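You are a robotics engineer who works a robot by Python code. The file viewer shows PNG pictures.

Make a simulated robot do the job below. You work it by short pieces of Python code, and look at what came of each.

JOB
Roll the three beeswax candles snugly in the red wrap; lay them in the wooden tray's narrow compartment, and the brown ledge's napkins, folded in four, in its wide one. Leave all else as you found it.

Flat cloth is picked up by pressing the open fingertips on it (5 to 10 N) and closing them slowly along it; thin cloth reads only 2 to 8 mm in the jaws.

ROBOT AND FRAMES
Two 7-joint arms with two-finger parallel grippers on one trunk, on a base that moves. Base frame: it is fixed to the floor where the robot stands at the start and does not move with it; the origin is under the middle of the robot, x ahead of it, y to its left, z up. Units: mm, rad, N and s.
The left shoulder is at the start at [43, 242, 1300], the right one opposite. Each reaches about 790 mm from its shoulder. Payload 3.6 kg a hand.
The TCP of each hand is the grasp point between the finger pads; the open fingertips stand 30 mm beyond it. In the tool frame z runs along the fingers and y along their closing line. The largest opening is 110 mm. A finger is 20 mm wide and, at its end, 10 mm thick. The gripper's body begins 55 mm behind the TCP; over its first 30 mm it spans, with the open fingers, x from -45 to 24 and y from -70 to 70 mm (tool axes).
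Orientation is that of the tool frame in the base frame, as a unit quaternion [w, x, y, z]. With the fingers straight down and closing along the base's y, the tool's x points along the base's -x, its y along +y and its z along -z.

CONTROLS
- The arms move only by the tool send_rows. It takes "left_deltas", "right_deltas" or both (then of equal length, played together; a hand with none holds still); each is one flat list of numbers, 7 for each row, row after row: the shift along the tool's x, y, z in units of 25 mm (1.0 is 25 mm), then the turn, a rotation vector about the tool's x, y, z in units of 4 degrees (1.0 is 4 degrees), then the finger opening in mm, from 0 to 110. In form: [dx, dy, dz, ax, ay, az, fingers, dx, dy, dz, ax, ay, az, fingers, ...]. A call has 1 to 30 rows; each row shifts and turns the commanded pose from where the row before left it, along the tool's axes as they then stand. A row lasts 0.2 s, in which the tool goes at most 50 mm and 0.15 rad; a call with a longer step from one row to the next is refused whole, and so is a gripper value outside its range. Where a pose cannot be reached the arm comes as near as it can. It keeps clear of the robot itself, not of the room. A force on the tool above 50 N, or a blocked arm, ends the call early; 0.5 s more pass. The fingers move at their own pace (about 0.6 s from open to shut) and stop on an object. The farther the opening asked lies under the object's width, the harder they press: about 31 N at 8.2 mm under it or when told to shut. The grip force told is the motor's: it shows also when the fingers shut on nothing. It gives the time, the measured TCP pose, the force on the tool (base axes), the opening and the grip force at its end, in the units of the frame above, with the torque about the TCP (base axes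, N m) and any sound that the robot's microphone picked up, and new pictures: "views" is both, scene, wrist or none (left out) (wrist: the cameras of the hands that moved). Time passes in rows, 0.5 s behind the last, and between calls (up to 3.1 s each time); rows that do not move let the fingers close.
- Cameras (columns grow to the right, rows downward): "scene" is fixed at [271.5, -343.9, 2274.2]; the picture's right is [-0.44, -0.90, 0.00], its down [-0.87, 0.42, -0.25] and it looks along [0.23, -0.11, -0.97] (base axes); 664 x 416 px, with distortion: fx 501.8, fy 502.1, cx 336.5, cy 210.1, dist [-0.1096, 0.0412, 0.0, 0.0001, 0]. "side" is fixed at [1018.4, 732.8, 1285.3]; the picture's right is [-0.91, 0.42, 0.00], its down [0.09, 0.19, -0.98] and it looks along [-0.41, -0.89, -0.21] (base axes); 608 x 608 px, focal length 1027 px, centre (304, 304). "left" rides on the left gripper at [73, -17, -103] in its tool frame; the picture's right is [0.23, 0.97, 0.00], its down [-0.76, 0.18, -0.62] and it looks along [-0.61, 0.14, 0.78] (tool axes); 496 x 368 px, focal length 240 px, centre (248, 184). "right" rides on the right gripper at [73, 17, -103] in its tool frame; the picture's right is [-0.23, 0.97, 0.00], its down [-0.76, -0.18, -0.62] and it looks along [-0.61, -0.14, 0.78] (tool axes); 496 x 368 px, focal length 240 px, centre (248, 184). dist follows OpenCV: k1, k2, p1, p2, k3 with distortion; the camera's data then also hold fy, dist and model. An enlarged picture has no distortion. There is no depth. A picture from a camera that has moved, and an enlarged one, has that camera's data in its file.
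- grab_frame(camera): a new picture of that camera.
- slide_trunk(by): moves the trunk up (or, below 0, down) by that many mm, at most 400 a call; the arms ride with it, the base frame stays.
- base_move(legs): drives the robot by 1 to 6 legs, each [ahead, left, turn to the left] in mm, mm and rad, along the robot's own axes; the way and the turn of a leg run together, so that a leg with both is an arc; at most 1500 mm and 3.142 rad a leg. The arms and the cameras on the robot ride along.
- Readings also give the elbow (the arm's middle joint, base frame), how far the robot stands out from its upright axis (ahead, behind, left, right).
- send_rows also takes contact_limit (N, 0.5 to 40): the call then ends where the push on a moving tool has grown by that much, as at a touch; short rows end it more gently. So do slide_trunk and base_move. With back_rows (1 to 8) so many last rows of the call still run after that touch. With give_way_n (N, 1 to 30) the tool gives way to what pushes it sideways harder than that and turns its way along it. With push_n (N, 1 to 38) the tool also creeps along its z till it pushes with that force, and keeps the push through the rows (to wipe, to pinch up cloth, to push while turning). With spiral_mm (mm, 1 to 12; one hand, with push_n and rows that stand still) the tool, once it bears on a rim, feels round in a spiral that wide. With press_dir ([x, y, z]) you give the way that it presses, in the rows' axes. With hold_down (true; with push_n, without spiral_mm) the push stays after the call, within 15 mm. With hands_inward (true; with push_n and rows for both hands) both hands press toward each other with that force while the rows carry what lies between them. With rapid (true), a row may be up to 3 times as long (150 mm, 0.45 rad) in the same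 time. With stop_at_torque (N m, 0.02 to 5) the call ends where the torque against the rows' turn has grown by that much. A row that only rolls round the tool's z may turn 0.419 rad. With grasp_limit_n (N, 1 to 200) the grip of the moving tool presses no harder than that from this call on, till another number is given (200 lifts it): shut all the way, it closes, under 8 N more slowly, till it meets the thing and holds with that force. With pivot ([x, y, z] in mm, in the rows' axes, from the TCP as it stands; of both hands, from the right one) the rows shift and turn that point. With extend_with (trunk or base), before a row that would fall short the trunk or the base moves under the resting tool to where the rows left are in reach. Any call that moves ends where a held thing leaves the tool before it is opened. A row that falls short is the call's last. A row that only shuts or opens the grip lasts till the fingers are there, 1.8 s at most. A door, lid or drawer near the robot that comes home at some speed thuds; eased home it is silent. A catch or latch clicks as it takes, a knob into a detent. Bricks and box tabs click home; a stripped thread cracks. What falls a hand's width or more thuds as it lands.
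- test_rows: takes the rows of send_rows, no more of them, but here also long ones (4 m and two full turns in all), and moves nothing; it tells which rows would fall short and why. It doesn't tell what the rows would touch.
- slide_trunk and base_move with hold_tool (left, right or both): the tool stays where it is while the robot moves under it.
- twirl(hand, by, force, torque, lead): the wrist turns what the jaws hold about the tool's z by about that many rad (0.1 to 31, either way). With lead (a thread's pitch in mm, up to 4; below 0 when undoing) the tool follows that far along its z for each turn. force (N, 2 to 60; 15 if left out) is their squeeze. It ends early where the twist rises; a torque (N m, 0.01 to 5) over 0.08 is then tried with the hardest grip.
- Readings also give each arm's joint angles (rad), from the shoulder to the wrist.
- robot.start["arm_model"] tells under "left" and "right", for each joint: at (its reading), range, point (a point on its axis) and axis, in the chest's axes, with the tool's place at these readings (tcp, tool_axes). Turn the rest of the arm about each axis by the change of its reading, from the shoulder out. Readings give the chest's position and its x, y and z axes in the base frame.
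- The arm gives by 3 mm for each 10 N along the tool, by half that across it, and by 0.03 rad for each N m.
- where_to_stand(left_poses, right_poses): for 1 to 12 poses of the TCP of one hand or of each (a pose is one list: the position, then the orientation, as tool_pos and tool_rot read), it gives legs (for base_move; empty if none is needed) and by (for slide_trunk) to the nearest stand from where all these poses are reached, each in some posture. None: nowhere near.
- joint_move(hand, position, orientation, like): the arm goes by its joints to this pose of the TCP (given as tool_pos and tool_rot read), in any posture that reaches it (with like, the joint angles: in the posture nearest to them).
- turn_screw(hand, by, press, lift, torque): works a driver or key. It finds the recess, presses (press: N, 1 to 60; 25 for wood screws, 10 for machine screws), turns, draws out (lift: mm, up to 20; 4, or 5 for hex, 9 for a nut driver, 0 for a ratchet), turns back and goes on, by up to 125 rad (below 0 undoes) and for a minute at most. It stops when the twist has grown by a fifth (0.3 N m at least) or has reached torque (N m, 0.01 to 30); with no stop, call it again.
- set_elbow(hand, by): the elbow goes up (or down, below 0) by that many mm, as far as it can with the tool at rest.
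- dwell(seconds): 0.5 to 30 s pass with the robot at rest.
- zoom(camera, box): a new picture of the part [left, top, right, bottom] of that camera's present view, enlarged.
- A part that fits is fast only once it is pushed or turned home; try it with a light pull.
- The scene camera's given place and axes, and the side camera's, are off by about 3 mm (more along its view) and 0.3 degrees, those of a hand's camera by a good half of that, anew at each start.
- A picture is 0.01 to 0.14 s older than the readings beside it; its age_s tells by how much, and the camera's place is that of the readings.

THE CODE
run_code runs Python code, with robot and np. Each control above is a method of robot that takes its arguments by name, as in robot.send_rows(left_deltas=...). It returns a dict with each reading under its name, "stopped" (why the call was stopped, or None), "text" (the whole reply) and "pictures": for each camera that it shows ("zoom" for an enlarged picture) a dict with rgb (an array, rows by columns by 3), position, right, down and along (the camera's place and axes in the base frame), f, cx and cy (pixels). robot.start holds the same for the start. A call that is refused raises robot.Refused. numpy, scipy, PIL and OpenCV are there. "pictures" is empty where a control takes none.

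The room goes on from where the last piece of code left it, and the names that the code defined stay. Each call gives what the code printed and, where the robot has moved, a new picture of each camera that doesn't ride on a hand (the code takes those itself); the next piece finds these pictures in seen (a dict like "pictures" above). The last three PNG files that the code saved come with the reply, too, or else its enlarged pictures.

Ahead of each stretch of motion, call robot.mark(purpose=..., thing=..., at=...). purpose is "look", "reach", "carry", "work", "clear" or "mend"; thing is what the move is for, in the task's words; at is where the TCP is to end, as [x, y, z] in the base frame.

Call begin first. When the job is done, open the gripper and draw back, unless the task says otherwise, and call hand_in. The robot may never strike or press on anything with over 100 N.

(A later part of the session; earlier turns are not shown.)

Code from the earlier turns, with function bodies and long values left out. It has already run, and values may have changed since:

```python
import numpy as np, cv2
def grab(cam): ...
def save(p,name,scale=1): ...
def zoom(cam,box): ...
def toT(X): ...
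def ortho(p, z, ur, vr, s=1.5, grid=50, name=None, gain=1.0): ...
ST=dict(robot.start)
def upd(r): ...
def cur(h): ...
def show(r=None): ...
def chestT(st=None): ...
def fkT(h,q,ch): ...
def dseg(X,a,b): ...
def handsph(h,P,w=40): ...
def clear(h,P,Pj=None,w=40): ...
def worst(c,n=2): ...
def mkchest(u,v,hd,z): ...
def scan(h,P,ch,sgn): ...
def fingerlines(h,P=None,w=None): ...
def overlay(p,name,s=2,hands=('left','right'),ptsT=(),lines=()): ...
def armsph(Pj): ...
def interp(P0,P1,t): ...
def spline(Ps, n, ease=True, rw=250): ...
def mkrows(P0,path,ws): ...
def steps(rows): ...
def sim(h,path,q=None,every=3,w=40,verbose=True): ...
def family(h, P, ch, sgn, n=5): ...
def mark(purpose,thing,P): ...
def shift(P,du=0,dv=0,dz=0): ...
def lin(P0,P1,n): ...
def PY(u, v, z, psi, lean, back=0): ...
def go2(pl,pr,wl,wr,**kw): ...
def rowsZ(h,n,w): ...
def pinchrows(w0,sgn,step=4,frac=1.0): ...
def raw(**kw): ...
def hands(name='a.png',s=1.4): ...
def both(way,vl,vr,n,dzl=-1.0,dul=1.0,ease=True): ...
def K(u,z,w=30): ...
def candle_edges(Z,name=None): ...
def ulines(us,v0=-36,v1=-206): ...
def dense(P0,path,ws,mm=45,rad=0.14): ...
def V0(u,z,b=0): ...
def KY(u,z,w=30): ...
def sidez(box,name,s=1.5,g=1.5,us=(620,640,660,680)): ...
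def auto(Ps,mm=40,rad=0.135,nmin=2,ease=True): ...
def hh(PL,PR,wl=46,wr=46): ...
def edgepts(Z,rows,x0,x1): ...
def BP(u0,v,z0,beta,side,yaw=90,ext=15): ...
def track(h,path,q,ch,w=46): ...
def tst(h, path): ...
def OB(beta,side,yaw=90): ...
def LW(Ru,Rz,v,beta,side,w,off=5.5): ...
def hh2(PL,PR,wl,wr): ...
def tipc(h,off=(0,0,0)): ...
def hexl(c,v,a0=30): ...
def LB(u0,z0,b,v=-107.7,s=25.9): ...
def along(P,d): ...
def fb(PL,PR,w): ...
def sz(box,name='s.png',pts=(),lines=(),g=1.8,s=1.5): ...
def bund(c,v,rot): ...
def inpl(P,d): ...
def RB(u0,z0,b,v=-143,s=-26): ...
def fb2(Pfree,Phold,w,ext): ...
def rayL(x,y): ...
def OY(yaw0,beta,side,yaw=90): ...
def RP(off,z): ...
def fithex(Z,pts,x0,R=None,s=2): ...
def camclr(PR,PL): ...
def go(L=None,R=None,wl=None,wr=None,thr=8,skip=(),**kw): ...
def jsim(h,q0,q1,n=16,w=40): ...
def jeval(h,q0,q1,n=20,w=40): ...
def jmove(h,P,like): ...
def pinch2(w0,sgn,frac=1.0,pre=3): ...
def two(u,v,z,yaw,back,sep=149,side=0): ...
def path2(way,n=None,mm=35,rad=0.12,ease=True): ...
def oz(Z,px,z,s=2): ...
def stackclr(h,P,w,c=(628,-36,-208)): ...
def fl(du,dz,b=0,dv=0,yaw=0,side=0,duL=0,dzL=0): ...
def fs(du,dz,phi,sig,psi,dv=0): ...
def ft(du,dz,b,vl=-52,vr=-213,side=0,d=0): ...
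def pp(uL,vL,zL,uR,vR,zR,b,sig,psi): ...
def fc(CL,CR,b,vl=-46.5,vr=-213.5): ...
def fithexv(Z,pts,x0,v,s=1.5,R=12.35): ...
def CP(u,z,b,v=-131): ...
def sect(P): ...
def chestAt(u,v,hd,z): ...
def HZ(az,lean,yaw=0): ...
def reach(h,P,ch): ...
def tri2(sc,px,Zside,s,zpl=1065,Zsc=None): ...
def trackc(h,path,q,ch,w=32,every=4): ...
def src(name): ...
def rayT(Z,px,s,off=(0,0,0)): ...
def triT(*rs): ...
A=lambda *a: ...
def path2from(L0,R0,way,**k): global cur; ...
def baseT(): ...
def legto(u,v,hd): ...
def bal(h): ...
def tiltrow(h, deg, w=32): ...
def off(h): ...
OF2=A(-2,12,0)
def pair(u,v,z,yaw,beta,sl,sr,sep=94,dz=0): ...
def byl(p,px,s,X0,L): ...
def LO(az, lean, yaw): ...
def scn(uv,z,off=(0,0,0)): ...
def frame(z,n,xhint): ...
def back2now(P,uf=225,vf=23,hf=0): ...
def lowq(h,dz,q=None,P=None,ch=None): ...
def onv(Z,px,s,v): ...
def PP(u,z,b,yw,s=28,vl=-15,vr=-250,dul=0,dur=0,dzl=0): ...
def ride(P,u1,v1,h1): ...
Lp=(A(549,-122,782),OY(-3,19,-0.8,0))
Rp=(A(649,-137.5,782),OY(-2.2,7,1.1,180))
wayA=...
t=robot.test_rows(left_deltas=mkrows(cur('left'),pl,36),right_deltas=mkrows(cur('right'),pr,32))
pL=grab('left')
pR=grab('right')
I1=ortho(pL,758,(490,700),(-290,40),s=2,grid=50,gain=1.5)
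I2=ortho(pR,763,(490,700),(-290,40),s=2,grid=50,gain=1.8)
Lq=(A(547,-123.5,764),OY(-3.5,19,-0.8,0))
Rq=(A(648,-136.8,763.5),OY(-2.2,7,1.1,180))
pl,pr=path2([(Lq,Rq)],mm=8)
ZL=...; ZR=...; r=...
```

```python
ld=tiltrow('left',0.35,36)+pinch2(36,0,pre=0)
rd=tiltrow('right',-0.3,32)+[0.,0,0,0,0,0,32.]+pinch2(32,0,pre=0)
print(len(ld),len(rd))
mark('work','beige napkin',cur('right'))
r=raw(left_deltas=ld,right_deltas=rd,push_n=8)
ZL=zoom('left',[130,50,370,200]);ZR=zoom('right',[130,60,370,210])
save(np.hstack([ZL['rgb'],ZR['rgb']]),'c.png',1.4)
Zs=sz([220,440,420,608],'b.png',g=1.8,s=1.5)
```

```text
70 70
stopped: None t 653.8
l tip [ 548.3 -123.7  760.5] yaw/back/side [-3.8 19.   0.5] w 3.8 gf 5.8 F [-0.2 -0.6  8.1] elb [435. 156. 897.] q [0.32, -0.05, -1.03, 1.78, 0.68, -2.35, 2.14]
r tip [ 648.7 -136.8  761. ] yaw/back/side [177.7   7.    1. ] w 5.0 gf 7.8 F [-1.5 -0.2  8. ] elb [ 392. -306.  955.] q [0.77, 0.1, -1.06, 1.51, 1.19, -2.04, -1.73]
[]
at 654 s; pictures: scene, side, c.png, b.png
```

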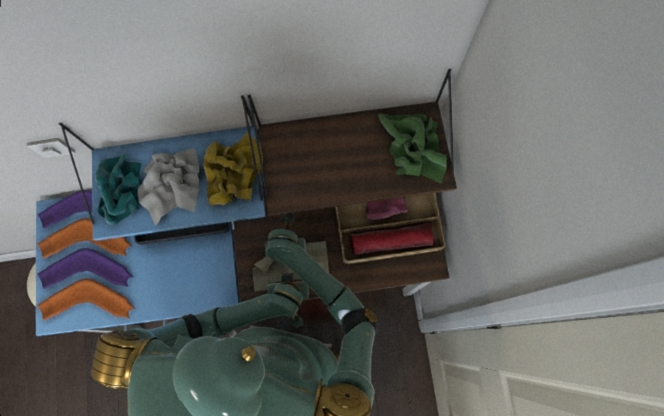

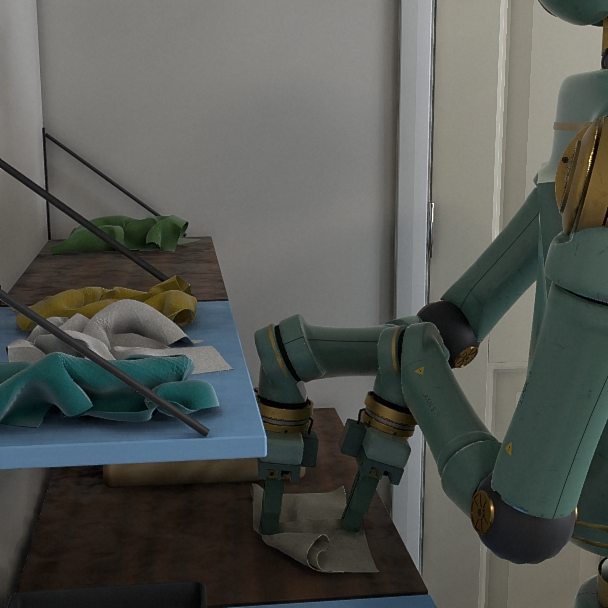

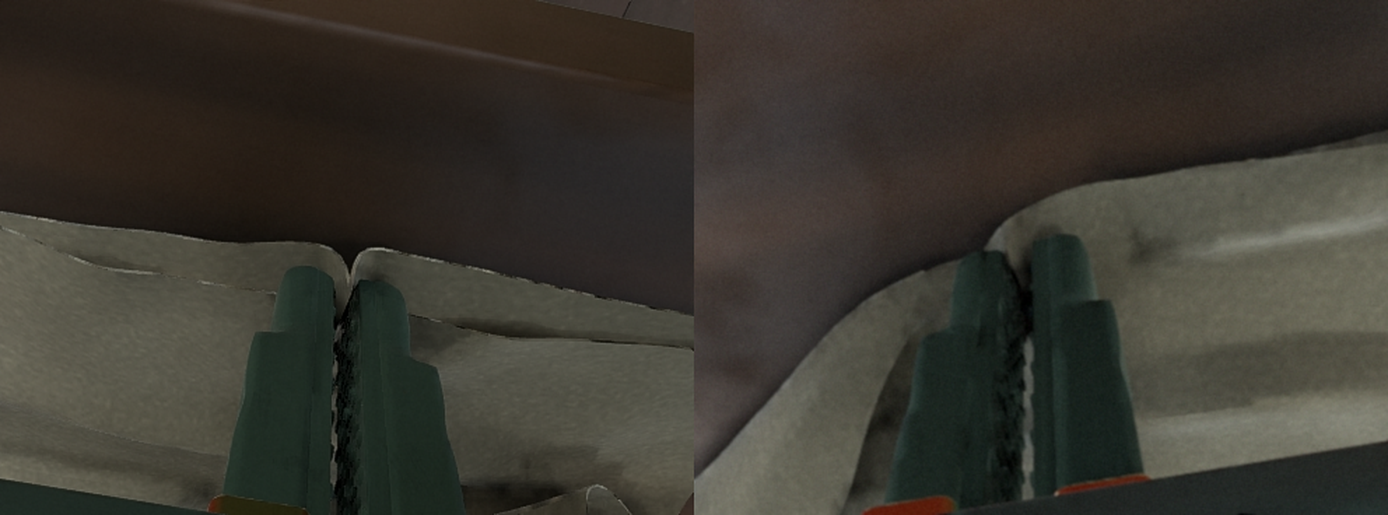

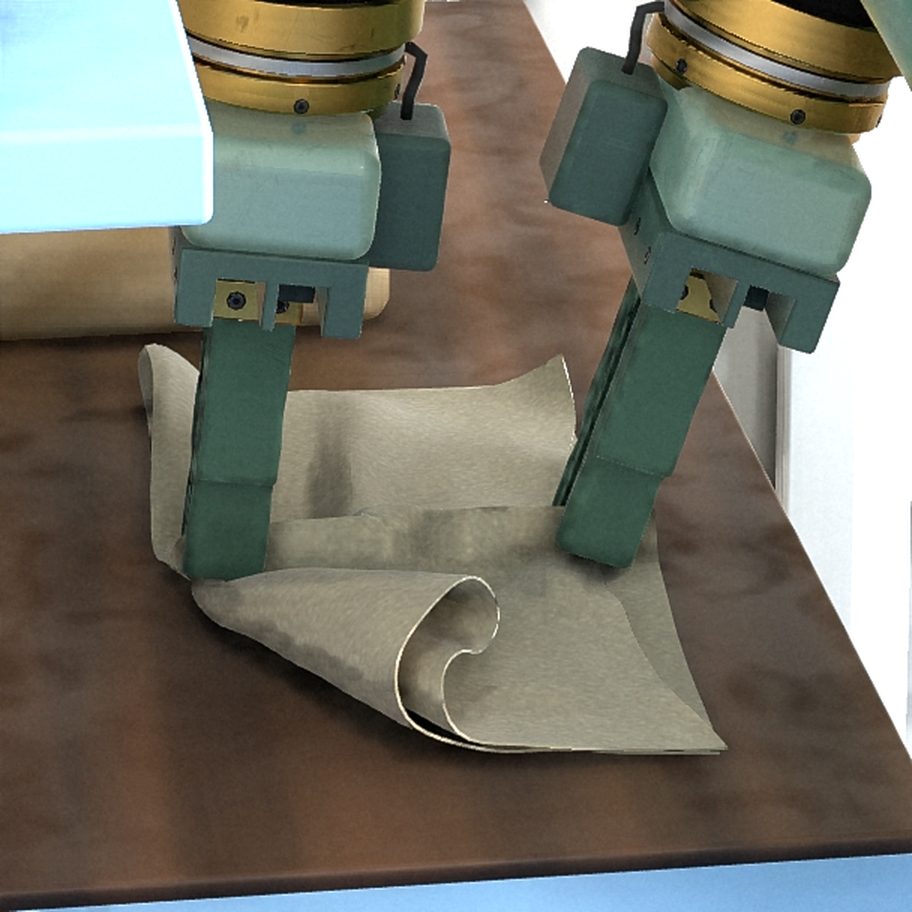

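```python
r=raw(left_deltas=[0.]*14,right_deltas=[0.]*14)
L0,R0=cur('left'),cur('right')
if ST['left_grip_width']>1 and ST['right_grip_width']>1:
    way=[(shift(L0,-2,0,30),shift(R0,-2,0,30)),((A(538,-123.5,840),OY(-8,20,0,0)),(A(637,-146,840),OY(-8,9,1,180)))]
    pl,pr=path2(way,mm=14,rad=0.06);print(len(pl),min(hh2(x,y,4,4)[0] for x,y in zip(pl,pr)))
    t=robot.test_rows(left_deltas=mkrows(L0,pl,0),right_deltas=mkrows(R0,pr,0));print(t['text'][:300])
    if 'every row' in t['text']:
        mark('work','beige napkin',pr[-1])
        r=go(L=pl,R=pr,wl=0,wr=0,thr=12)
    hands('c.png')
    Zs=sz([200,400,440,608],'b.png',g=1.8,s=1.5)
```

```text
stopped: None t 654.3
l tip [ 548.3 -123.7  760.5] yaw/back/side [-3.8 19.   0.5] w 3.8 gf 6.3 F [ 0.2 -0.7  7.8] elb [435. 156. 897.] q [0.32, -0.05, -1.03, 1.78, 0.68, -2.35, 2.14]
r tip [ 648.7 -136.8  761. ] yaw/back/side [177.7   7.    1. ] w 5.0 gf 8.1 F [-1.4  0.2  8.3] elb [ 392. -306.  955.] q [0.77, 0.1, -1.06, 1.51, 1.19, -2.04, -1.73]
[]
8 23
every row is in reach
stopped: None t 657.6
l tip [ 539.1 -123.6  836.4] yaw/back/side [-8.4 19.7  2.4] w 3.5 gf 5.3 F [ 0.4 -0.3 -0.1] elb [ 637.  117. 1051.] q [1.22, 0.08, -1.73, 1.98, 1.57, -2.25, 2.93]
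r tip [ 636.8 -146.5  837.3] yaw/back/side [171.7   9.    2.1] w 1.8 gf 30.5 F [-0.1  0.8  0.4] elb [ 397. -324.  967.] q [0.82, 0.14, -1.02, 1.76, 1.45, -2.39, -1.34]
["left joints allow a turn about the tool's z of: [2.967, 0.0]", "right joints allow a turn about the tool's z of: [1.571, -1.571]", 'the left forearm leant on something, up to 18 N']
left err [ 1.1 -0.1 -3.6] [('ledge', (0, 'a9')), ('bluenap', (9, 'a9')), ('table', (150, 'h27'))]
right err [-0.2 -0.5 -2.7] [('ledge', (19, 'h3')), ('bluenap', (49, 'h0')), ('rod', (62, 'h3'))]
at 658 s; pictures: scene, side, c.png, b.png
```

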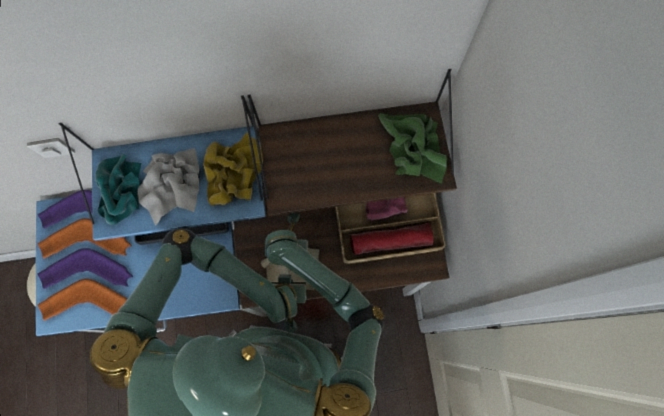

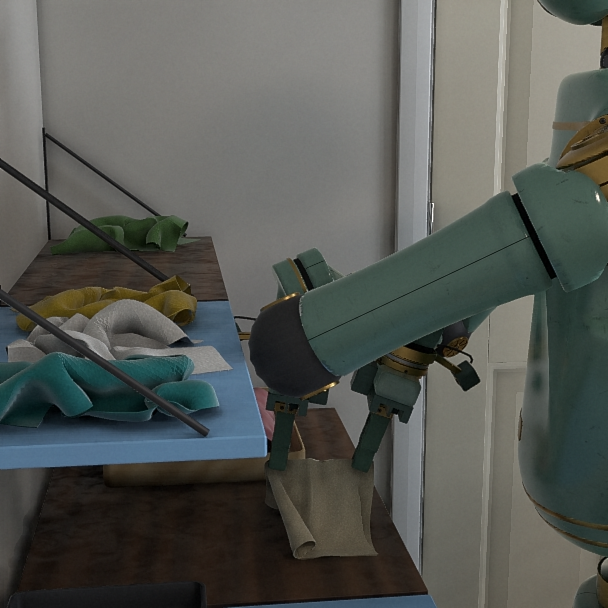

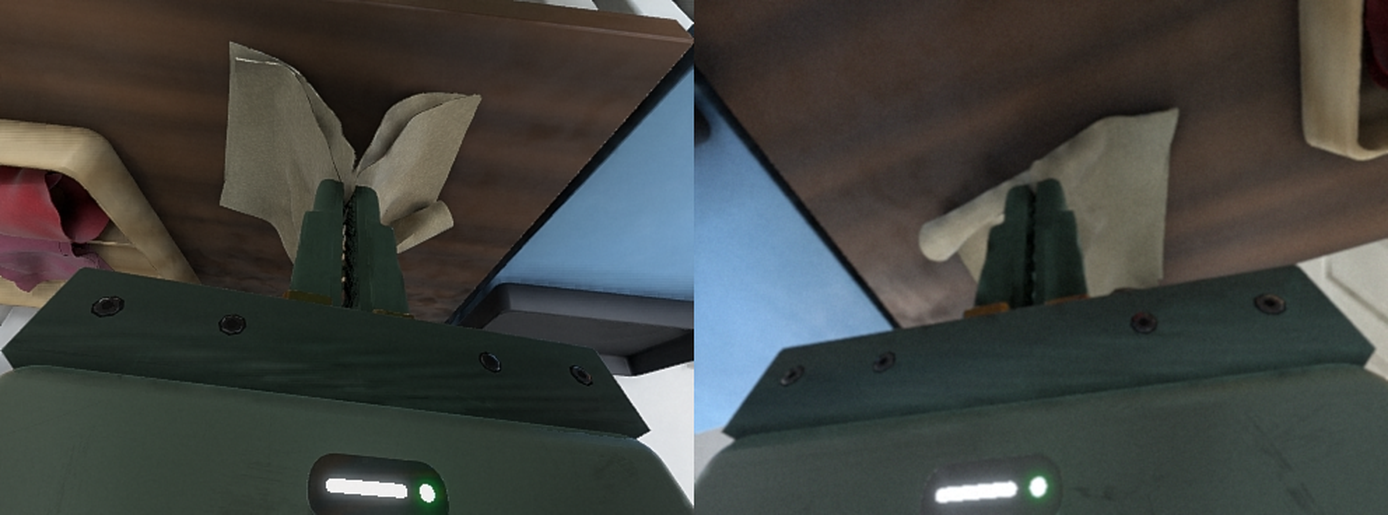

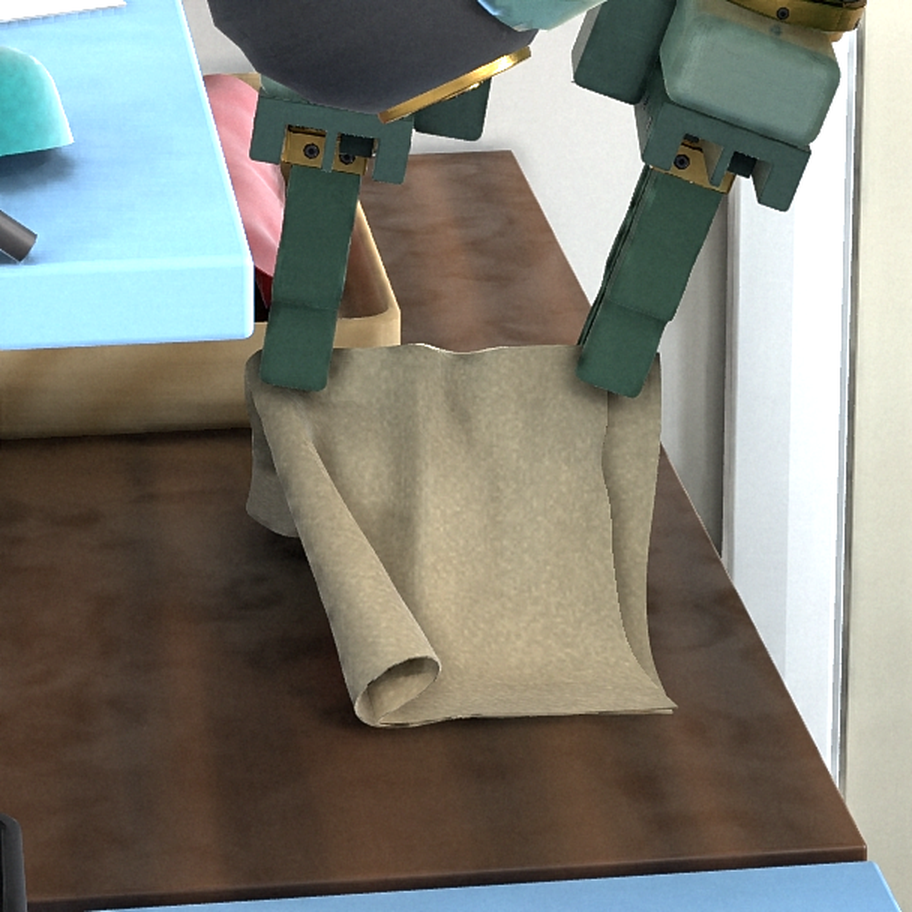

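```python
print(r['text'][:1500])
for dz in(-20,-50,-80,-110,-130):
    q=lowq('left',dz);Pj=fkT('left',q,chestT())[2];print(dz,q.round(2),Pj[3].round(),worst(clear('left',cur('left'),Pj,4)))
Z=zoom('scene',[85,120,285,260]);save(np.clip(Z['rgb']*1.5,0,255).astype(np.uint8),'a.png',1.4)
```

```text
time: 657.6
left_tool_pos: [467.2, -276.6, 864.6]
left_tool_rot: [0.169, 0.218, 0.96, -0.034]
left_force: [0.3, -0.4, -0.1]
left_torque: [0.04, -0.01, 0.0]
left_grip_width: 3.5
left_finger_force: 5.3
left_joint angles: [1.223, 0.075, -1.726, 1.979, 1.574, -2.248, 2.93]
left_elbow: [642.9, -81.2, 1050.9]
right_tool_pos: [558.5, -329.7, 866.9]
right_tool_rot: [0.025, 0.972, -0.222, 0.077]
right_force: [0.2, 0.8, 0.4]
right_torque: [-0.09, 0.11, -0.01]
right_grip_width: 1.8
right_finger_force: 30.5
right_joint angles: [0.817, 0.141, -1.016, 1.758, 1.45, -2.386, -1.342]
right_elbow: [280.9, -428.9, 966.9]
left joints allow a turn about the tool's z of: [2.967, 0.0]
right joints allow a turn about the tool's z of: [1.571, -1.571]
the left forearm leant on something, up to 18 N
trunk travel left (down, up): [-315.0, 448.0]
robot x, y, heading: [231.9, -51.5, -0.673]
stands out: [510.0, 320.0, 300.0, 320.0]
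chest position: [265.3, -82.5, 1201.9]
chest axes: [[0.7754, -0.617, -0.1346], [0.6227, 0.7825, 0.0001], [0.1052, -0.0839, 0.9909]]
-20 [ 1.1  0.1 -1.7  2.   1.6 -2.3  2.9] [ 629.  123. 1032.] [('ledge', (9, 'a9')), ('bluenap', (20, 'a9'))]
-50 [ 1.   0.1 -1.6  2.   1.6 -2.5  2.9] [ 609.  133. 1002.] [('ledge', (34, 'a9')), ('bluenap', (48, 'a9'))]
-80 [ 0.9  0.1 -1.4  2.   1.6 -2.7  2.9] [581. 140. 971.] [('ledge', (72, 'a9')), ('bluenap', (88, 'a9'))]
-110 [ 0.7  0.1 -1.3  2.   1.6 -2.9  2.9] [546. 144. 943.] [('ledge', (117, 'a9')), ('bluenap', (133, 'a9'))]
-130 [ 0.7  0.1 -1.3  2.   1.6 -2.9  2.9] [546. 144. 943.] [('ledge', (117, 'a9')), ('bluenap', (133, 'a9'))]
at 658 s; pictures: a.png
```

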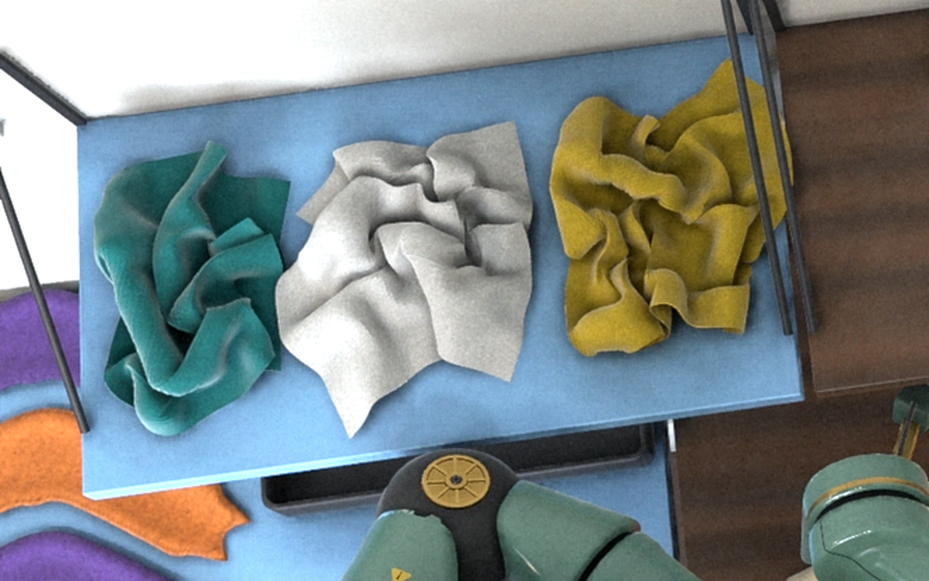

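```python
mark('mend','beige napkin',cur('left'))
r=robot.set_elbow(hand='left',by=-70);show(r);print([l for l in r['text'].split('\n') if 'leant' in l or 'allow' in l])
print(worst(clear('left',cur('left'),fkT('left',np.array(ST['left_joint angles']),chestT())[2],4)))
def pair2(u,v,z,yaw,beta,sl,sr,sep=100): return pair(u,v,z,yaw,beta,sl,sr,sep)
L0,R0=cur('left'),cur('right');d=R0[0]-(L0[0]-OF2);print('mid',(R0[0]+L0[0]-OF2)/2,np.linalg.norm(d),np.degrees(np.arctan2(d[1],d[0])))
```

```text
stopped: stopped (left hand): the arm was blocked; the commanded pose is now the measured one t 658.5
l tip [ 538.7 -123.4  836.2] yaw/back/side [-8.4 19.7  2.4] w 3.5 gf 5.9 F [ 0.5 -0.3 -0.2] elb [ 635.  119. 1042.] q [1.2, 0.08, -1.7, 1.98, 1.58, -2.29, 2.93]
r tip [ 636.6 -146.2  836.8] yaw/back/side [171.8   8.9   2. ] w 1.8 gf 30.9 F [-0.4  0.5  0.5] elb [ 399. -324.  966.] q [0.82, 0.14, -1.02, 1.76, 1.45, -2.39, -1.34]
['the left forearm leant on something, up to 21 N']
[('ledge', (3, 'a9')), ('bluenap', (13, 'a9'))]
mid [ 588.7 -140.8  836.5] 96.50836261643808 -6.428567697560248
at 658 s; pictures: scene, side
```

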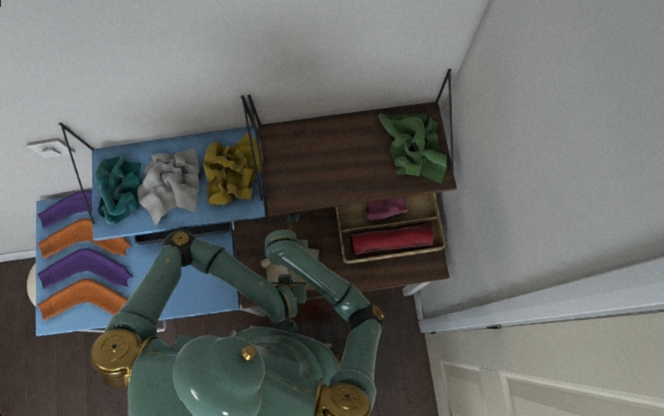

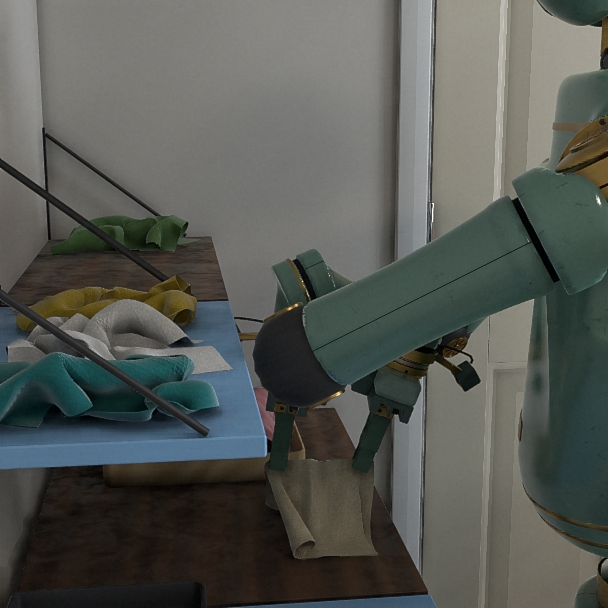

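```python
Zs=sz([200,270,400,440],'b.png',g=2.0,s=1.5)
Z=zoom('scene',[130,200,390,350]);save(np.clip(Z['rgb']*1.7,0,255).astype(np.uint8),'a.png',1.6)
r=robot.dwell(seconds=0.5);upd(r);print(r['text'])
PjL=fkT('left',np.array(ST['left_joint angles']),chestT())[2];PjR=fkT('right',np.array(ST['right_joint angles']),chestT())[2]
print(PjL.round(),PjR.round())
a,ra=armsph(PjL);b,rb=armsph(PjR);print((np.linalg.norm(a[:,None]-b[None],axis=2)-ra[:,None]-rb[None]).min())
```

```text
time: 659.0
left_tool_pos: [466.9, -276.4, 864.4]
left_tool_rot: [0.169, 0.218, 0.961, -0.034]
left_force: [0.4, -0.5, -0.1]
left_mean force: [0.41, -0.45, -0.16]
left_torque: [0.02, -0.03, 0.01]
left_grip_width: 3.5
left_finger_force: 5.8
left_joint angles: [1.196, 0.08, -1.7, 1.981, 1.578, -2.29, 2.934]
left_elbow: [640.9, -78.1, 1041.9]
right_tool_pos: [558.5, -329.4, 866.4]
right_tool_rot: [0.024, 0.972, -0.221, 0.076]
right_force: [-0.3, 0.7, 0.3]
right_mean force: [-0.19, 0.67, 0.41]
right_torque: [-0.07, 0.06, 0.0]
right_grip_width: 1.8
right_finger_force: 31.2
right_joint angles: [0.819, 0.141, -1.016, 1.756, 1.454, -2.388, -1.342]
right_elbow: [282.2, -429.1, 965.9]
trunk travel left (down, up): [-314.0, 449.0]
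robot x, y, heading: [231.9, -51.5, -0.673]
stands out: [510.0, 320.0, 300.0, 320.0]
chest position: [265.3, -82.4, 1200.9]
chest axes: [[0.7753, -0.6169, -0.1351], [0.6226, 0.7825, 0.0001], [0.1057, -0.0841, 0.9908]]
stops so far: 1
[[ 358.  157. 1198.]
 [ 382.  221. 1198.]
 [ 461.  199. 1153.]
 [ 635.  120. 1042.]
 [ 593.   34. 1033.]
 [ 465. -114. 1044.]
 [ 483. -116.  992.]] [[ 234. -167. 1199.]
 [ 210. -231. 1199.]
 [ 260. -264. 1127.]
 [ 398. -324.  966.]
 [ 477. -269.  980.]
 [ 602. -138. 1054.]
 [ 611. -140. 1000.]]
23.28887070617347
at 659 s; pictures: scene, side, b.png, a.png
```

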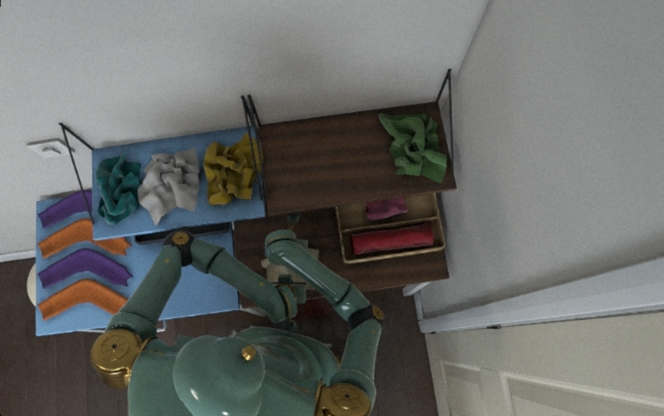

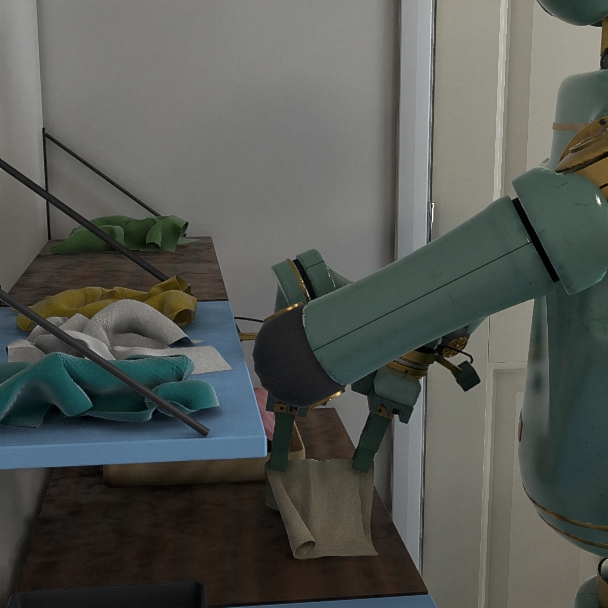

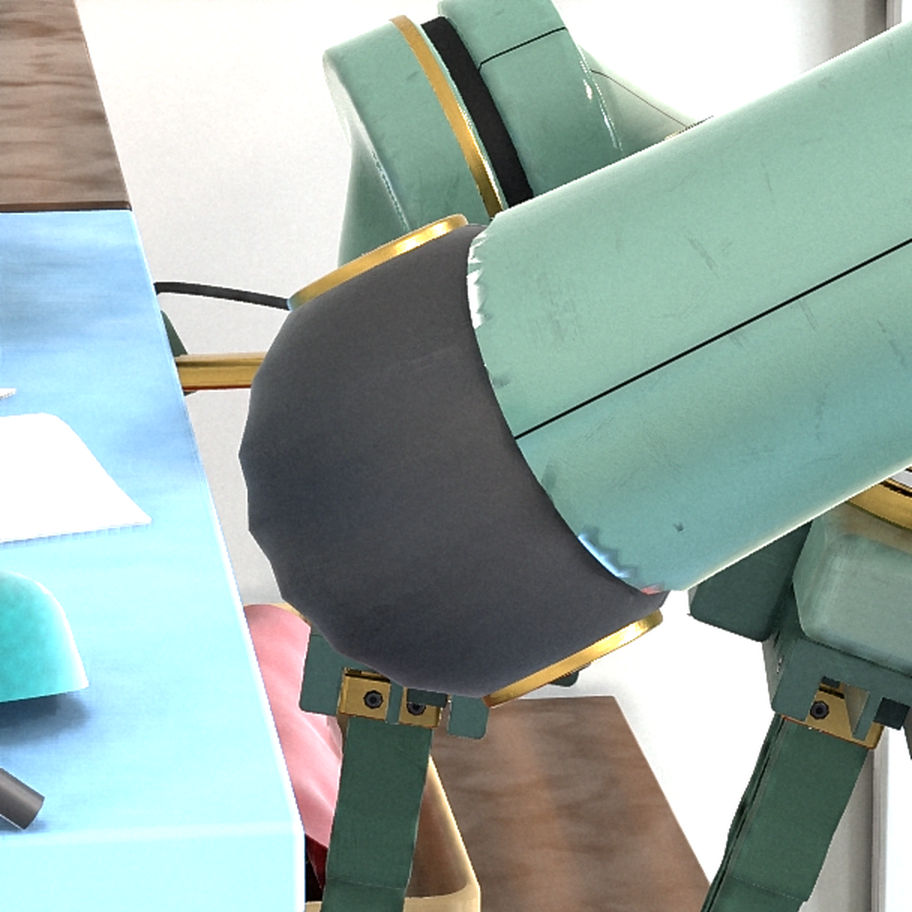

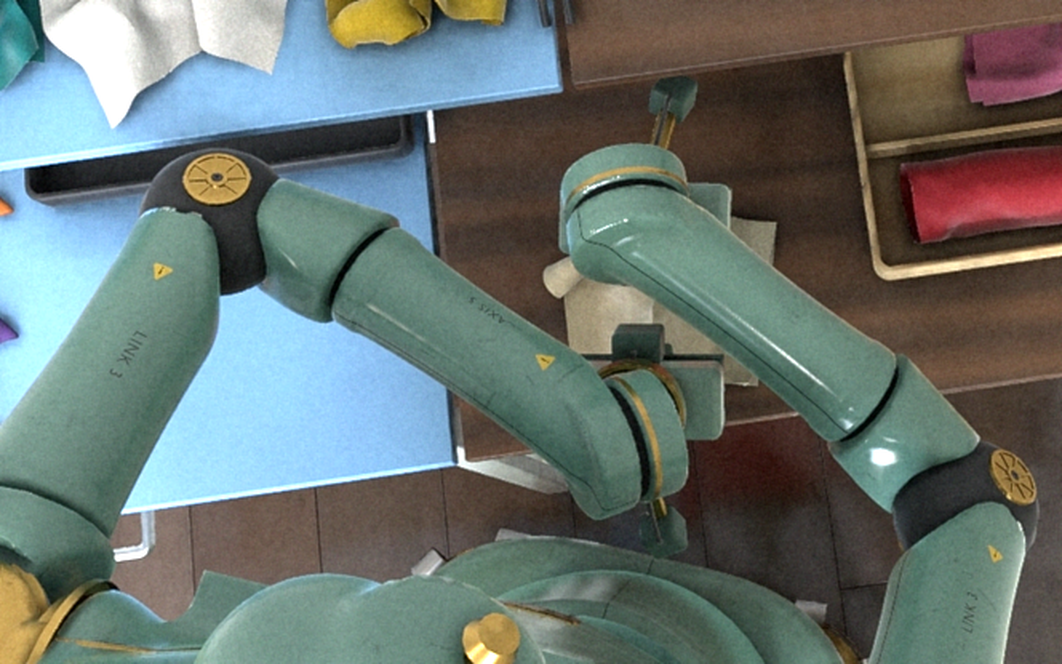

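```python
mark('mend','beige napkin',cur('left'))
r=robot.set_elbow(hand='left',by=-60);show(r);print([l for l in r['text'].split('\n') if 'leant' in l or 'allow' in l])
print(worst(clear('left',cur('left'),fkT('left',np.array(ST['left_joint angles']),chestT())[2],4)))
```

```text
stopped: stopped (left hand): the arm was blocked; the commanded pose is now the measured one t 659.8
l tip [ 539.1 -123.9  836.9] yaw/back/side [-8.4 19.7  2.4] w 3.5 gf 5.3 F [ 0.3 -0.4 -0.1] elb [ 633.  120. 1040.] q [1.19, 0.08, -1.69, 1.98, 1.58, -2.3, 2.93]
r tip [ 636.5 -146.3  837.4] yaw/back/side [171.8   9.    2.1] w 1.8 gf 31.2 F [-0.3  0.6  0.1] elb [ 399. -324.  966.] q [0.82, 0.14, -1.02, 1.76, 1.46, -2.39, -1.34]
['the left forearm leant on something, up to 31 N']
[('ledge', (5, 'a9')), ('bluenap', (14, 'a9'))]
at 660 s; pictures: scene, side
```

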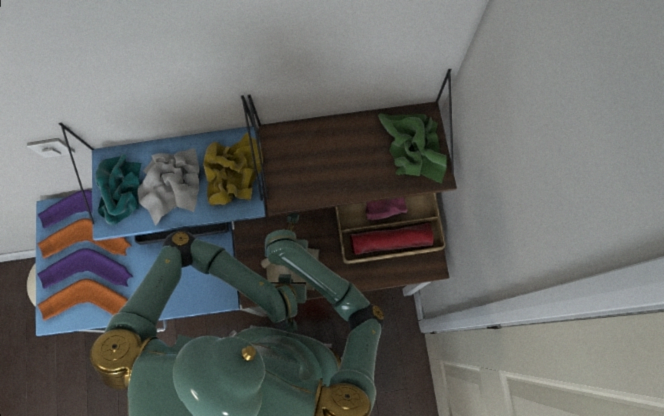

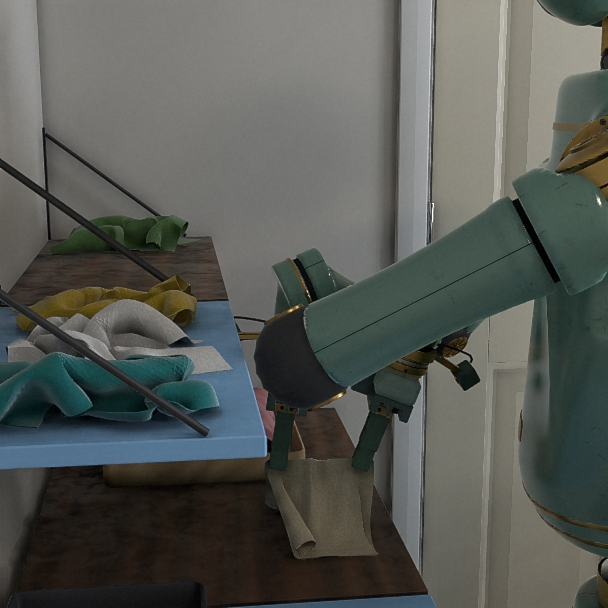

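```python
ub,vb,hb=baseT();leg=legto(ub-30,vb,hb);print(leg)
mark('mend','beige napkin',shift(cur('right'),-30))
r=robot.base_move(legs=[leg]);show(r);print([l for l in r['text'].split('\n') if 'leant' in l or 'allow' in l])
print(baseT(),worst(clear('left',cur('left'),fkT('left',np.array(ST['left_joint angles']),chestT())[2],4)))
```

```text
[-28.01490044447119, -10.731512152831394, 0.0]
stopped: None t 661.1
l tip [ 510.1 -123.8  836.7] yaw/back/side [-8.4 19.7  2.4] w 3.5 gf 5.7 F [ 0.3 -0.4 -0.3] elb [ 604.  120. 1040.] q [1.19, 0.08, -1.69, 1.98, 1.58, -2.3, 2.93]
r tip [ 607.3 -145.9  836.2] yaw/back/side [171.8   8.9   2. ] w 1.8 gf 30.9 F [0.1 0.4 0. ] elb [ 368. -324.  966.] q [0.82, 0.14, -1.02, 1.76, 1.45, -2.39, -1.34]
[]
(np.float64(200.82970492871738), np.float64(15.447964857686605), np.float64(-20.84546805327824)) [('ledge', (33, 'a9')), ('bluenap', (43, 'a9'))]
at 661 s; pictures: scene, side
```

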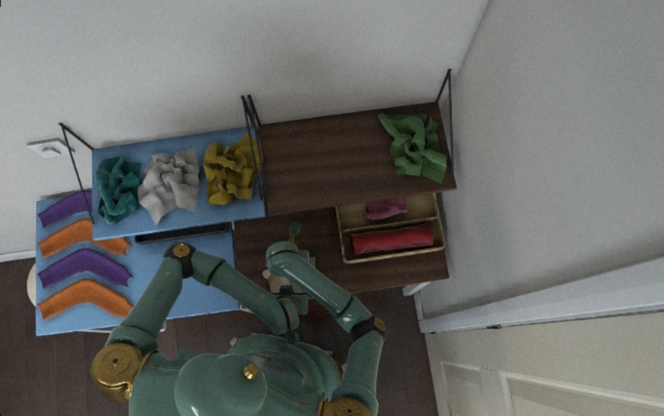

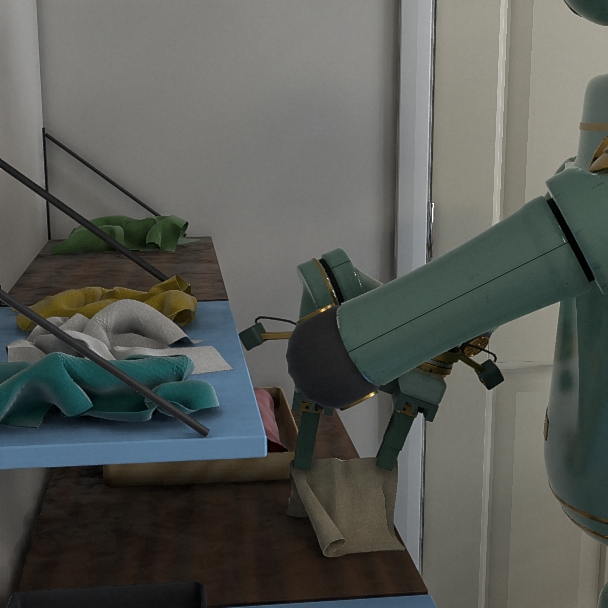

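```python
print(chestT()[0])
CW=[(556,-156,856,-28,0,18,3,96.5),(560,-195,893,-62,4,20,1,96.5),(588,-262,922,-87,18,22,0,96.5),(640,-325,924,-90,40,25,1,96.5),(685,-365,918,-90,56,27,2,96.5),(740,-385,910,-90,67,28,3,96.5),(790,-388,903,-90,72,28,3,96.5),(843,-394,895,-90,72,28,3,96.5),(812,-394,875,-90,62,28,3,96.5),(750,-394,828,-90,38,28,3,96.5),(723,-394,803,-90,27,28,3,96.5)]
a2,b2=path2([pair(*c) for c in CW],mm=30,rad=0.1);print(len(a2))
for dz in(0,-50):
    print('dz',dz);q=lowq('left',dz) if dz else np.array(ST['left_joint angles'])
    trackc('left',a2,q,chestT(),w=4,every=3)
trackc('right',b2,np.array(ST['right_joint angles']),chestT(),w=4,every=6)
```

```text
[ 248.9    1.3 1200.9]
46
dz 0
0 [ 510. -123.  839.] e0 elb [ 605.  124. 1040.] [1.19, 0.09, -1.68, 2.0, 1.57, -2.29, 2.89]
3 [ 511. -122.  846.] e0 elb [ 609.  136. 1038.] [1.18, 0.13, -1.65, 2.05, 1.54, -2.26, 2.71]
6 [ 511. -121.  857.] e0 elb [ 613.  150. 1038.] [1.17, 0.18, -1.61, 2.1, 1.51, -2.21, 2.48]
9 [ 517. -125.  870.] e0 elb [ 618.  158. 1042.] [1.18, 0.21, -1.57, 2.13, 1.49, -2.17, 2.23]
12 [ 528. -134.  885.] e0 elb [ 622.  166. 1048.] [1.19, 0.24, -1.51, 2.13, 1.48, -2.1, 1.89]
15 [ 546. -152.  903.] e0 elb [ 627.  163. 1056.] [1.22, 0.23, -1.47, 2.1, 1.46, -2.05, 1.56]
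18 [ 575. -191.  920.] e0 elb [ 627.  144. 1066.] [1.25, 0.18, -1.43, 1.98, 1.38, -1.97, 1.17]
21 [ 613. -237.  924.] e0 elb [ 618.  116. 1067.] [1.27, 0.08, -1.49, 1.82, 1.12, -1.89, 0.95]
24 [ 657. -284.  922.] e0 elb [ 606.   85. 1073.] [1.3, -0.02, -1.61, 1.6, 0.78, -1.72, 0.83]
27 [ 715. -319.  913.] e0 elb [ 593.   57. 1080.] [1.33, -0.12, -1.77, 1.29, 0.47, -1.49, 0.79]
30 [ 785. -327.  904.] e0 elb [ 581.   40. 1082.] [1.34, -0.19, -1.9, 0.96, 0.27, -1.21, 0.8]
33 [ 839. -334.  892.] e0 elb [ 555.   11. 1082.] [1.33, -0.32, -1.97, 0.54, 0.23, -0.85, 0.72]
36 [ 795. -334.  864.] e0 elb [ 574.   30. 1084.] [1.34, -0.23, -1.86, 0.78, 0.47, -0.94, 0.62]
39 [ 765. -334.  842.] e0 elb [ 578.   35. 1083.] [1.33, -0.21, -1.81, 0.84, 0.68, -0.93, 0.51]
42 [ 740. -334.  821.] e0 elb [ 578.   37. 1080.] [1.32, -0.21, -1.76, 0.84, 0.86, -0.9, 0.41]
45 [ 721. -334.  803.] e0 elb [ 573.   35. 1074.] [1.29, -0.21, -1.73, 0.8, 1.01, -0.87, 0.3]
left min [('ledge', (12, 'a9', 15)), ('bluenap', (20, 'a9', 15)), ('tray', (41, 'h9', 45))]
dz -50
0 [ 510. -123.  839.] e0 elb [573. 138. 991.] [0.98, 0.1, -1.51, 2.0, 1.57, -2.55, 2.89]
3 [ 511. -122.  846.] e0 elb [575. 149. 989.] [0.96, 0.13, -1.48, 2.05, 1.54, -2.51, 2.7]
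6 [ 511. -121.  857.] e0 elb [577. 160. 988.] [0.95, 0.17, -1.43, 2.1, 1.51, -2.45, 2.46]
9 [ 517. -125.  870.] e0 elb [582. 166. 991.] [0.96, 0.19, -1.39, 2.13, 1.49, -2.41, 2.2]
12 [ 528. -134.  885.] e0 elb [587. 170. 996.] [0.98, 0.21, -1.33, 2.13, 1.48, -2.33, 1.86]
15 [ 546. -152.  903.] e0 elb [ 593.  163. 1005.] [1.01, 0.19, -1.29, 2.1, 1.45, -2.28, 1.52]
18 [ 575. -191.  920.] e0 elb [ 596.  142. 1016.] [1.06, 0.13, -1.25, 1.98, 1.35, -2.17, 1.11]
21 [ 613. -237.  924.] e0 elb [ 592.  117. 1024.] [1.09, 0.05, -1.32, 1.82, 1.04, -2.01, 0.84]
24 [ 657. -284.  922.] e0 elb [ 591.   90. 1041.] [1.17, -0.03, -1.48, 1.6, 0.69, -1.76, 0.71]
27 [ 715. -319.  913.] e0 elb [ 585.   64. 1057.] [1.24, -0.11, -1.65, 1.29, 0.38, -1.48, 0.68]
30 [ 785. -327.  904.] e0 elb [ 578.   46. 1067.] [1.28, -0.18, -1.78, 0.96, 0.18, -1.21, 0.71]
33 [ 839. -334.  892.] e0 elb [ 554.   14. 1075.] [1.29, -0.31, -1.84, 0.54, 0.14, -0.85, 0.66]
36 [ 795. -334.  864.] e0 elb [ 571.   34. 1072.] [1.29, -0.22, -1.74, 0.78, 0.39, -0.95, 0.54]
39 [ 765. -334.  842.] e0 elb [ 574.   39. 1070.] [1.27, -0.2, -1.68, 0.84, 0.61, -0.96, 0.44]
42 [ 740. -334.  821.] e0 elb [ 573.   40. 1066.] [1.26, -0.2, -1.63, 0.84, 0.79, -0.94, 0.34]
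45 [ 721. -334.  803.] e0 elb [ 569.   39. 1061.] [1.23, -0.21, -1.6, 0.8, 0.93, -0.92, 0.24]
left min [('ledge', (26, 'h26', 29)), ('tray', (41, 'h9', 45)), ('roll', (41, 'h7', 45))]
0 [ 606. -149.  838.] e0 elb [ 370. -326.  967.] [0.82, 0.15, -1.01, 1.75, 1.48, -2.41, -1.29]
6 [ 598. -179.  857.] e0 elb [ 378. -353.  988.] [0.91, 0.22, -1.0, 1.75, 1.75, -2.51, -0.89]
12 [ 584. -224.  885.] e0 elb [ 363. -405. 1012.] [0.97, 0.39, -0.99, 1.88, 1.87, -2.45, -0.45]
18 [ 588. -299.  920.] e0 elb [ 308. -450. 1014.] [0.88, 0.6, -0.77, 2.05, 1.7, -2.27, -0.24]
24 [ 659. -393.  922.] e0 elb [ 232. -433.  964.] [0.51, 0.61, -0.39, 1.99, 0.98, -1.45, -0.91]
30 [ 787. -436.  904.] e0 elb [ 291. -395.  955.] [0.63, 0.41, -0.43, 1.4, 0.68, -0.54, -1.44]
36 [ 797. -442.  864.] e0 elb [ 326. -400.  978.] [0.78, 0.39, -0.52, 1.24, 0.79, -0.81, -1.37]
42 [ 742. -442.  821.] e0 elb [ 329. -408.  986.] [0.81, 0.42, -0.56, 1.27, 0.96, -1.29, -1.2]
45 [ 723. -442.  803.] e0 elb [ 335. -407.  990.] [0.83, 0.41, -0.58, 1.22, 1.02, -1.43, -1.16]
right min [('ledge', (22, 'h0', 45)), ('roll', (39, 'h23', 45)), ('tray', (51, 'h23', 45))]
at 661 s; pictures: none, as the robot has not moved
```

```python
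def leant(r): return [l for l in r['text'].split('\n') if 'leant' in l]
mark('mend','beige napkin',cur('left'))
r=robot.set_elbow(hand='left',by=-45);show(r);print(leant(r))
if r['stopped'] is None and not leant(r):
    pl,pr=path2([pair(*c) for c in CW[:1]],mm=25,rad=0.09,ease=False);print(len(pl))
    t=robot.test_rows(left_deltas=mkrows(cur('left'),pl,0),right_deltas=mkrows(cur('right'),pr,0));print(t['text'][:300])
    if 'every row' in t['text']:
        mark('carry','beige napkin',pr[-1])
        r=go(L=pl,R=pr,wl=0,wr=0,thr=18)
    hands('c.png')
```

```text
stopped: None t 661.9
l tip [ 509.3 -123.5  836.8] yaw/back/side [-8.5 19.6  2.3] w 3.5 gf 5.8 F [ 0.2 -0.6  0. ] elb [573. 135. 994.] q [0.99, 0.09, -1.53, 1.98, 1.58, -2.55, 2.94]
r tip [ 607.  -146.2  836.8] yaw/back/side [171.8   9.    2.1] w 1.8 gf 30.7 F [-0.2  0.6  0.2] elb [ 368. -324.  966.] q [0.82, 0.14, -1.02, 1.76, 1.45, -2.39, -1.34]
[]
5
every row is in reach
stopped: None t 663.3
l tip [ 512.1 -121.5  856.1] yaw/back/side [-29.   16.3   8.6] w 3.5 gf 5.1 F [ 0.3 -0.7 -0.1] elb [ 589.  156. 1004.] q [1.02, 0.17, -1.49, 2.09, 1.51, -2.38, 2.49]
r tip [ 598.7 -178.4  856. ] yaw/back/side [151.9   2.3   1.6] w 1.8 gf 31.6 F [-0.1  0.8  0.2] elb [ 384. -361.  999.] q [0.96, 0.24, -1.06, 1.74, 1.75, -2.44, -0.91]
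["left joints allow a turn about the tool's z of: [5.411, -0.524]", "right joints allow a turn about the tool's z of: [4.014, -2.094]", 'stops so far: 2']
left err [ 0.7 -0.1  0.1] [('ledge', (52, 'a9')), ('bluenap', (66, 'a9')), ('table', (171, 'h28'))]
right err [0.1 0.3 0. ] [('ledge', (26, 'h3')), ('bluenap', (74, 'h0')), ('rod', (99, 'h0'))]
at 663 s; pictures: scene, side, c.png
```

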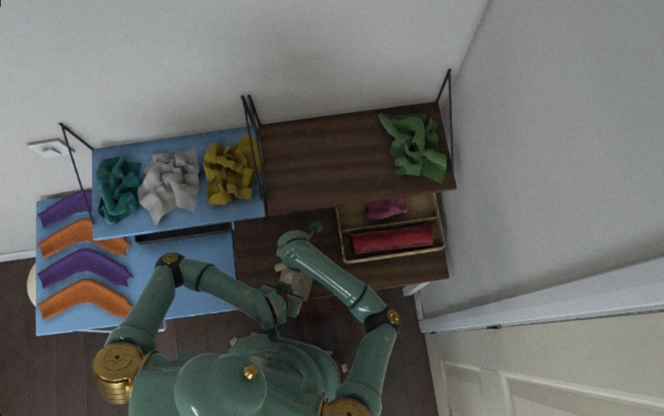

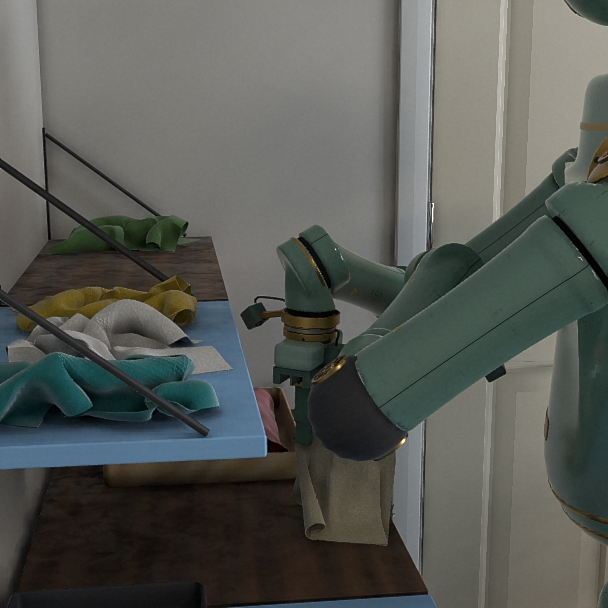

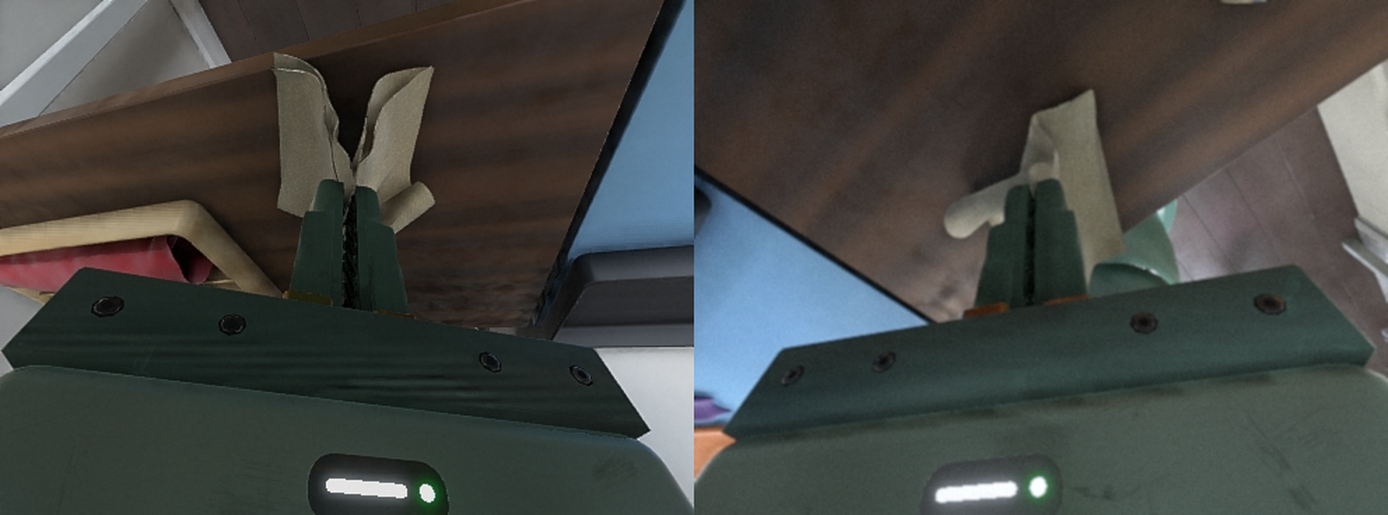

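```python
pl,pr=path2([pair(*c) for c in [CW[1],(575,-232,916,-80,11,21,0,96.5)]],mm=25,rad=0.09,ease=False);print(len(pl))
t=robot.test_rows(left_deltas=mkrows(cur('left'),pl,0),right_deltas=mkrows(cur('right'),pr,0));print(t['text'][:300])
if 'every row' in t['text']:
    mark('carry','beige napkin',pr[-1])
    r=go(L=pl,R=pr,wl=0,wr=0,thr=18)
hands('c.png')
Zs=sz([220,340,420,540],'b.png',g=2.0,s=1.5)
```

```text
11
every row is in reach
stopped: None t 666.1
l tip [ 564.3 -172.6  916.4] yaw/back/side [-84.8  13.5  19.6] w 3.5 gf 5.8 F [ 0.3 -2.1 -0.2] elb [ 609.  157. 1030.] q [1.11, 0.19, -1.29, 2.02, 1.44, -2.13, 1.22]
r tip [ 582.9 -279.8  915.8] yaw/back/side [100.1  11.1  -2.4] w 1.8 gf 31.2 F [0.2 2.3 0.9] elb [ 325. -454. 1032.] q [0.98, 0.6, -0.9, 2.01, 1.8, -2.26, -0.21]
["left joints allow a turn about the tool's z of: [4.189, -2.094]", "right joints allow a turn about the tool's z of: [3.316, -2.967]", 'stops so far: 2']
left err [-0.3 -0.1  0.4] [('ledge', (29, 'a9')), ('bluenap', (40, 'a9')), ('rod', (128, 'h23'))]
right err [-0.5 -0.3 -0.2] [('ledge', (61, 'h9')), ('frame', (115, 'a9')), ('wallR', (126, 'a9'))]
at 667 s; pictures: scene, side, c.png, b.png
```

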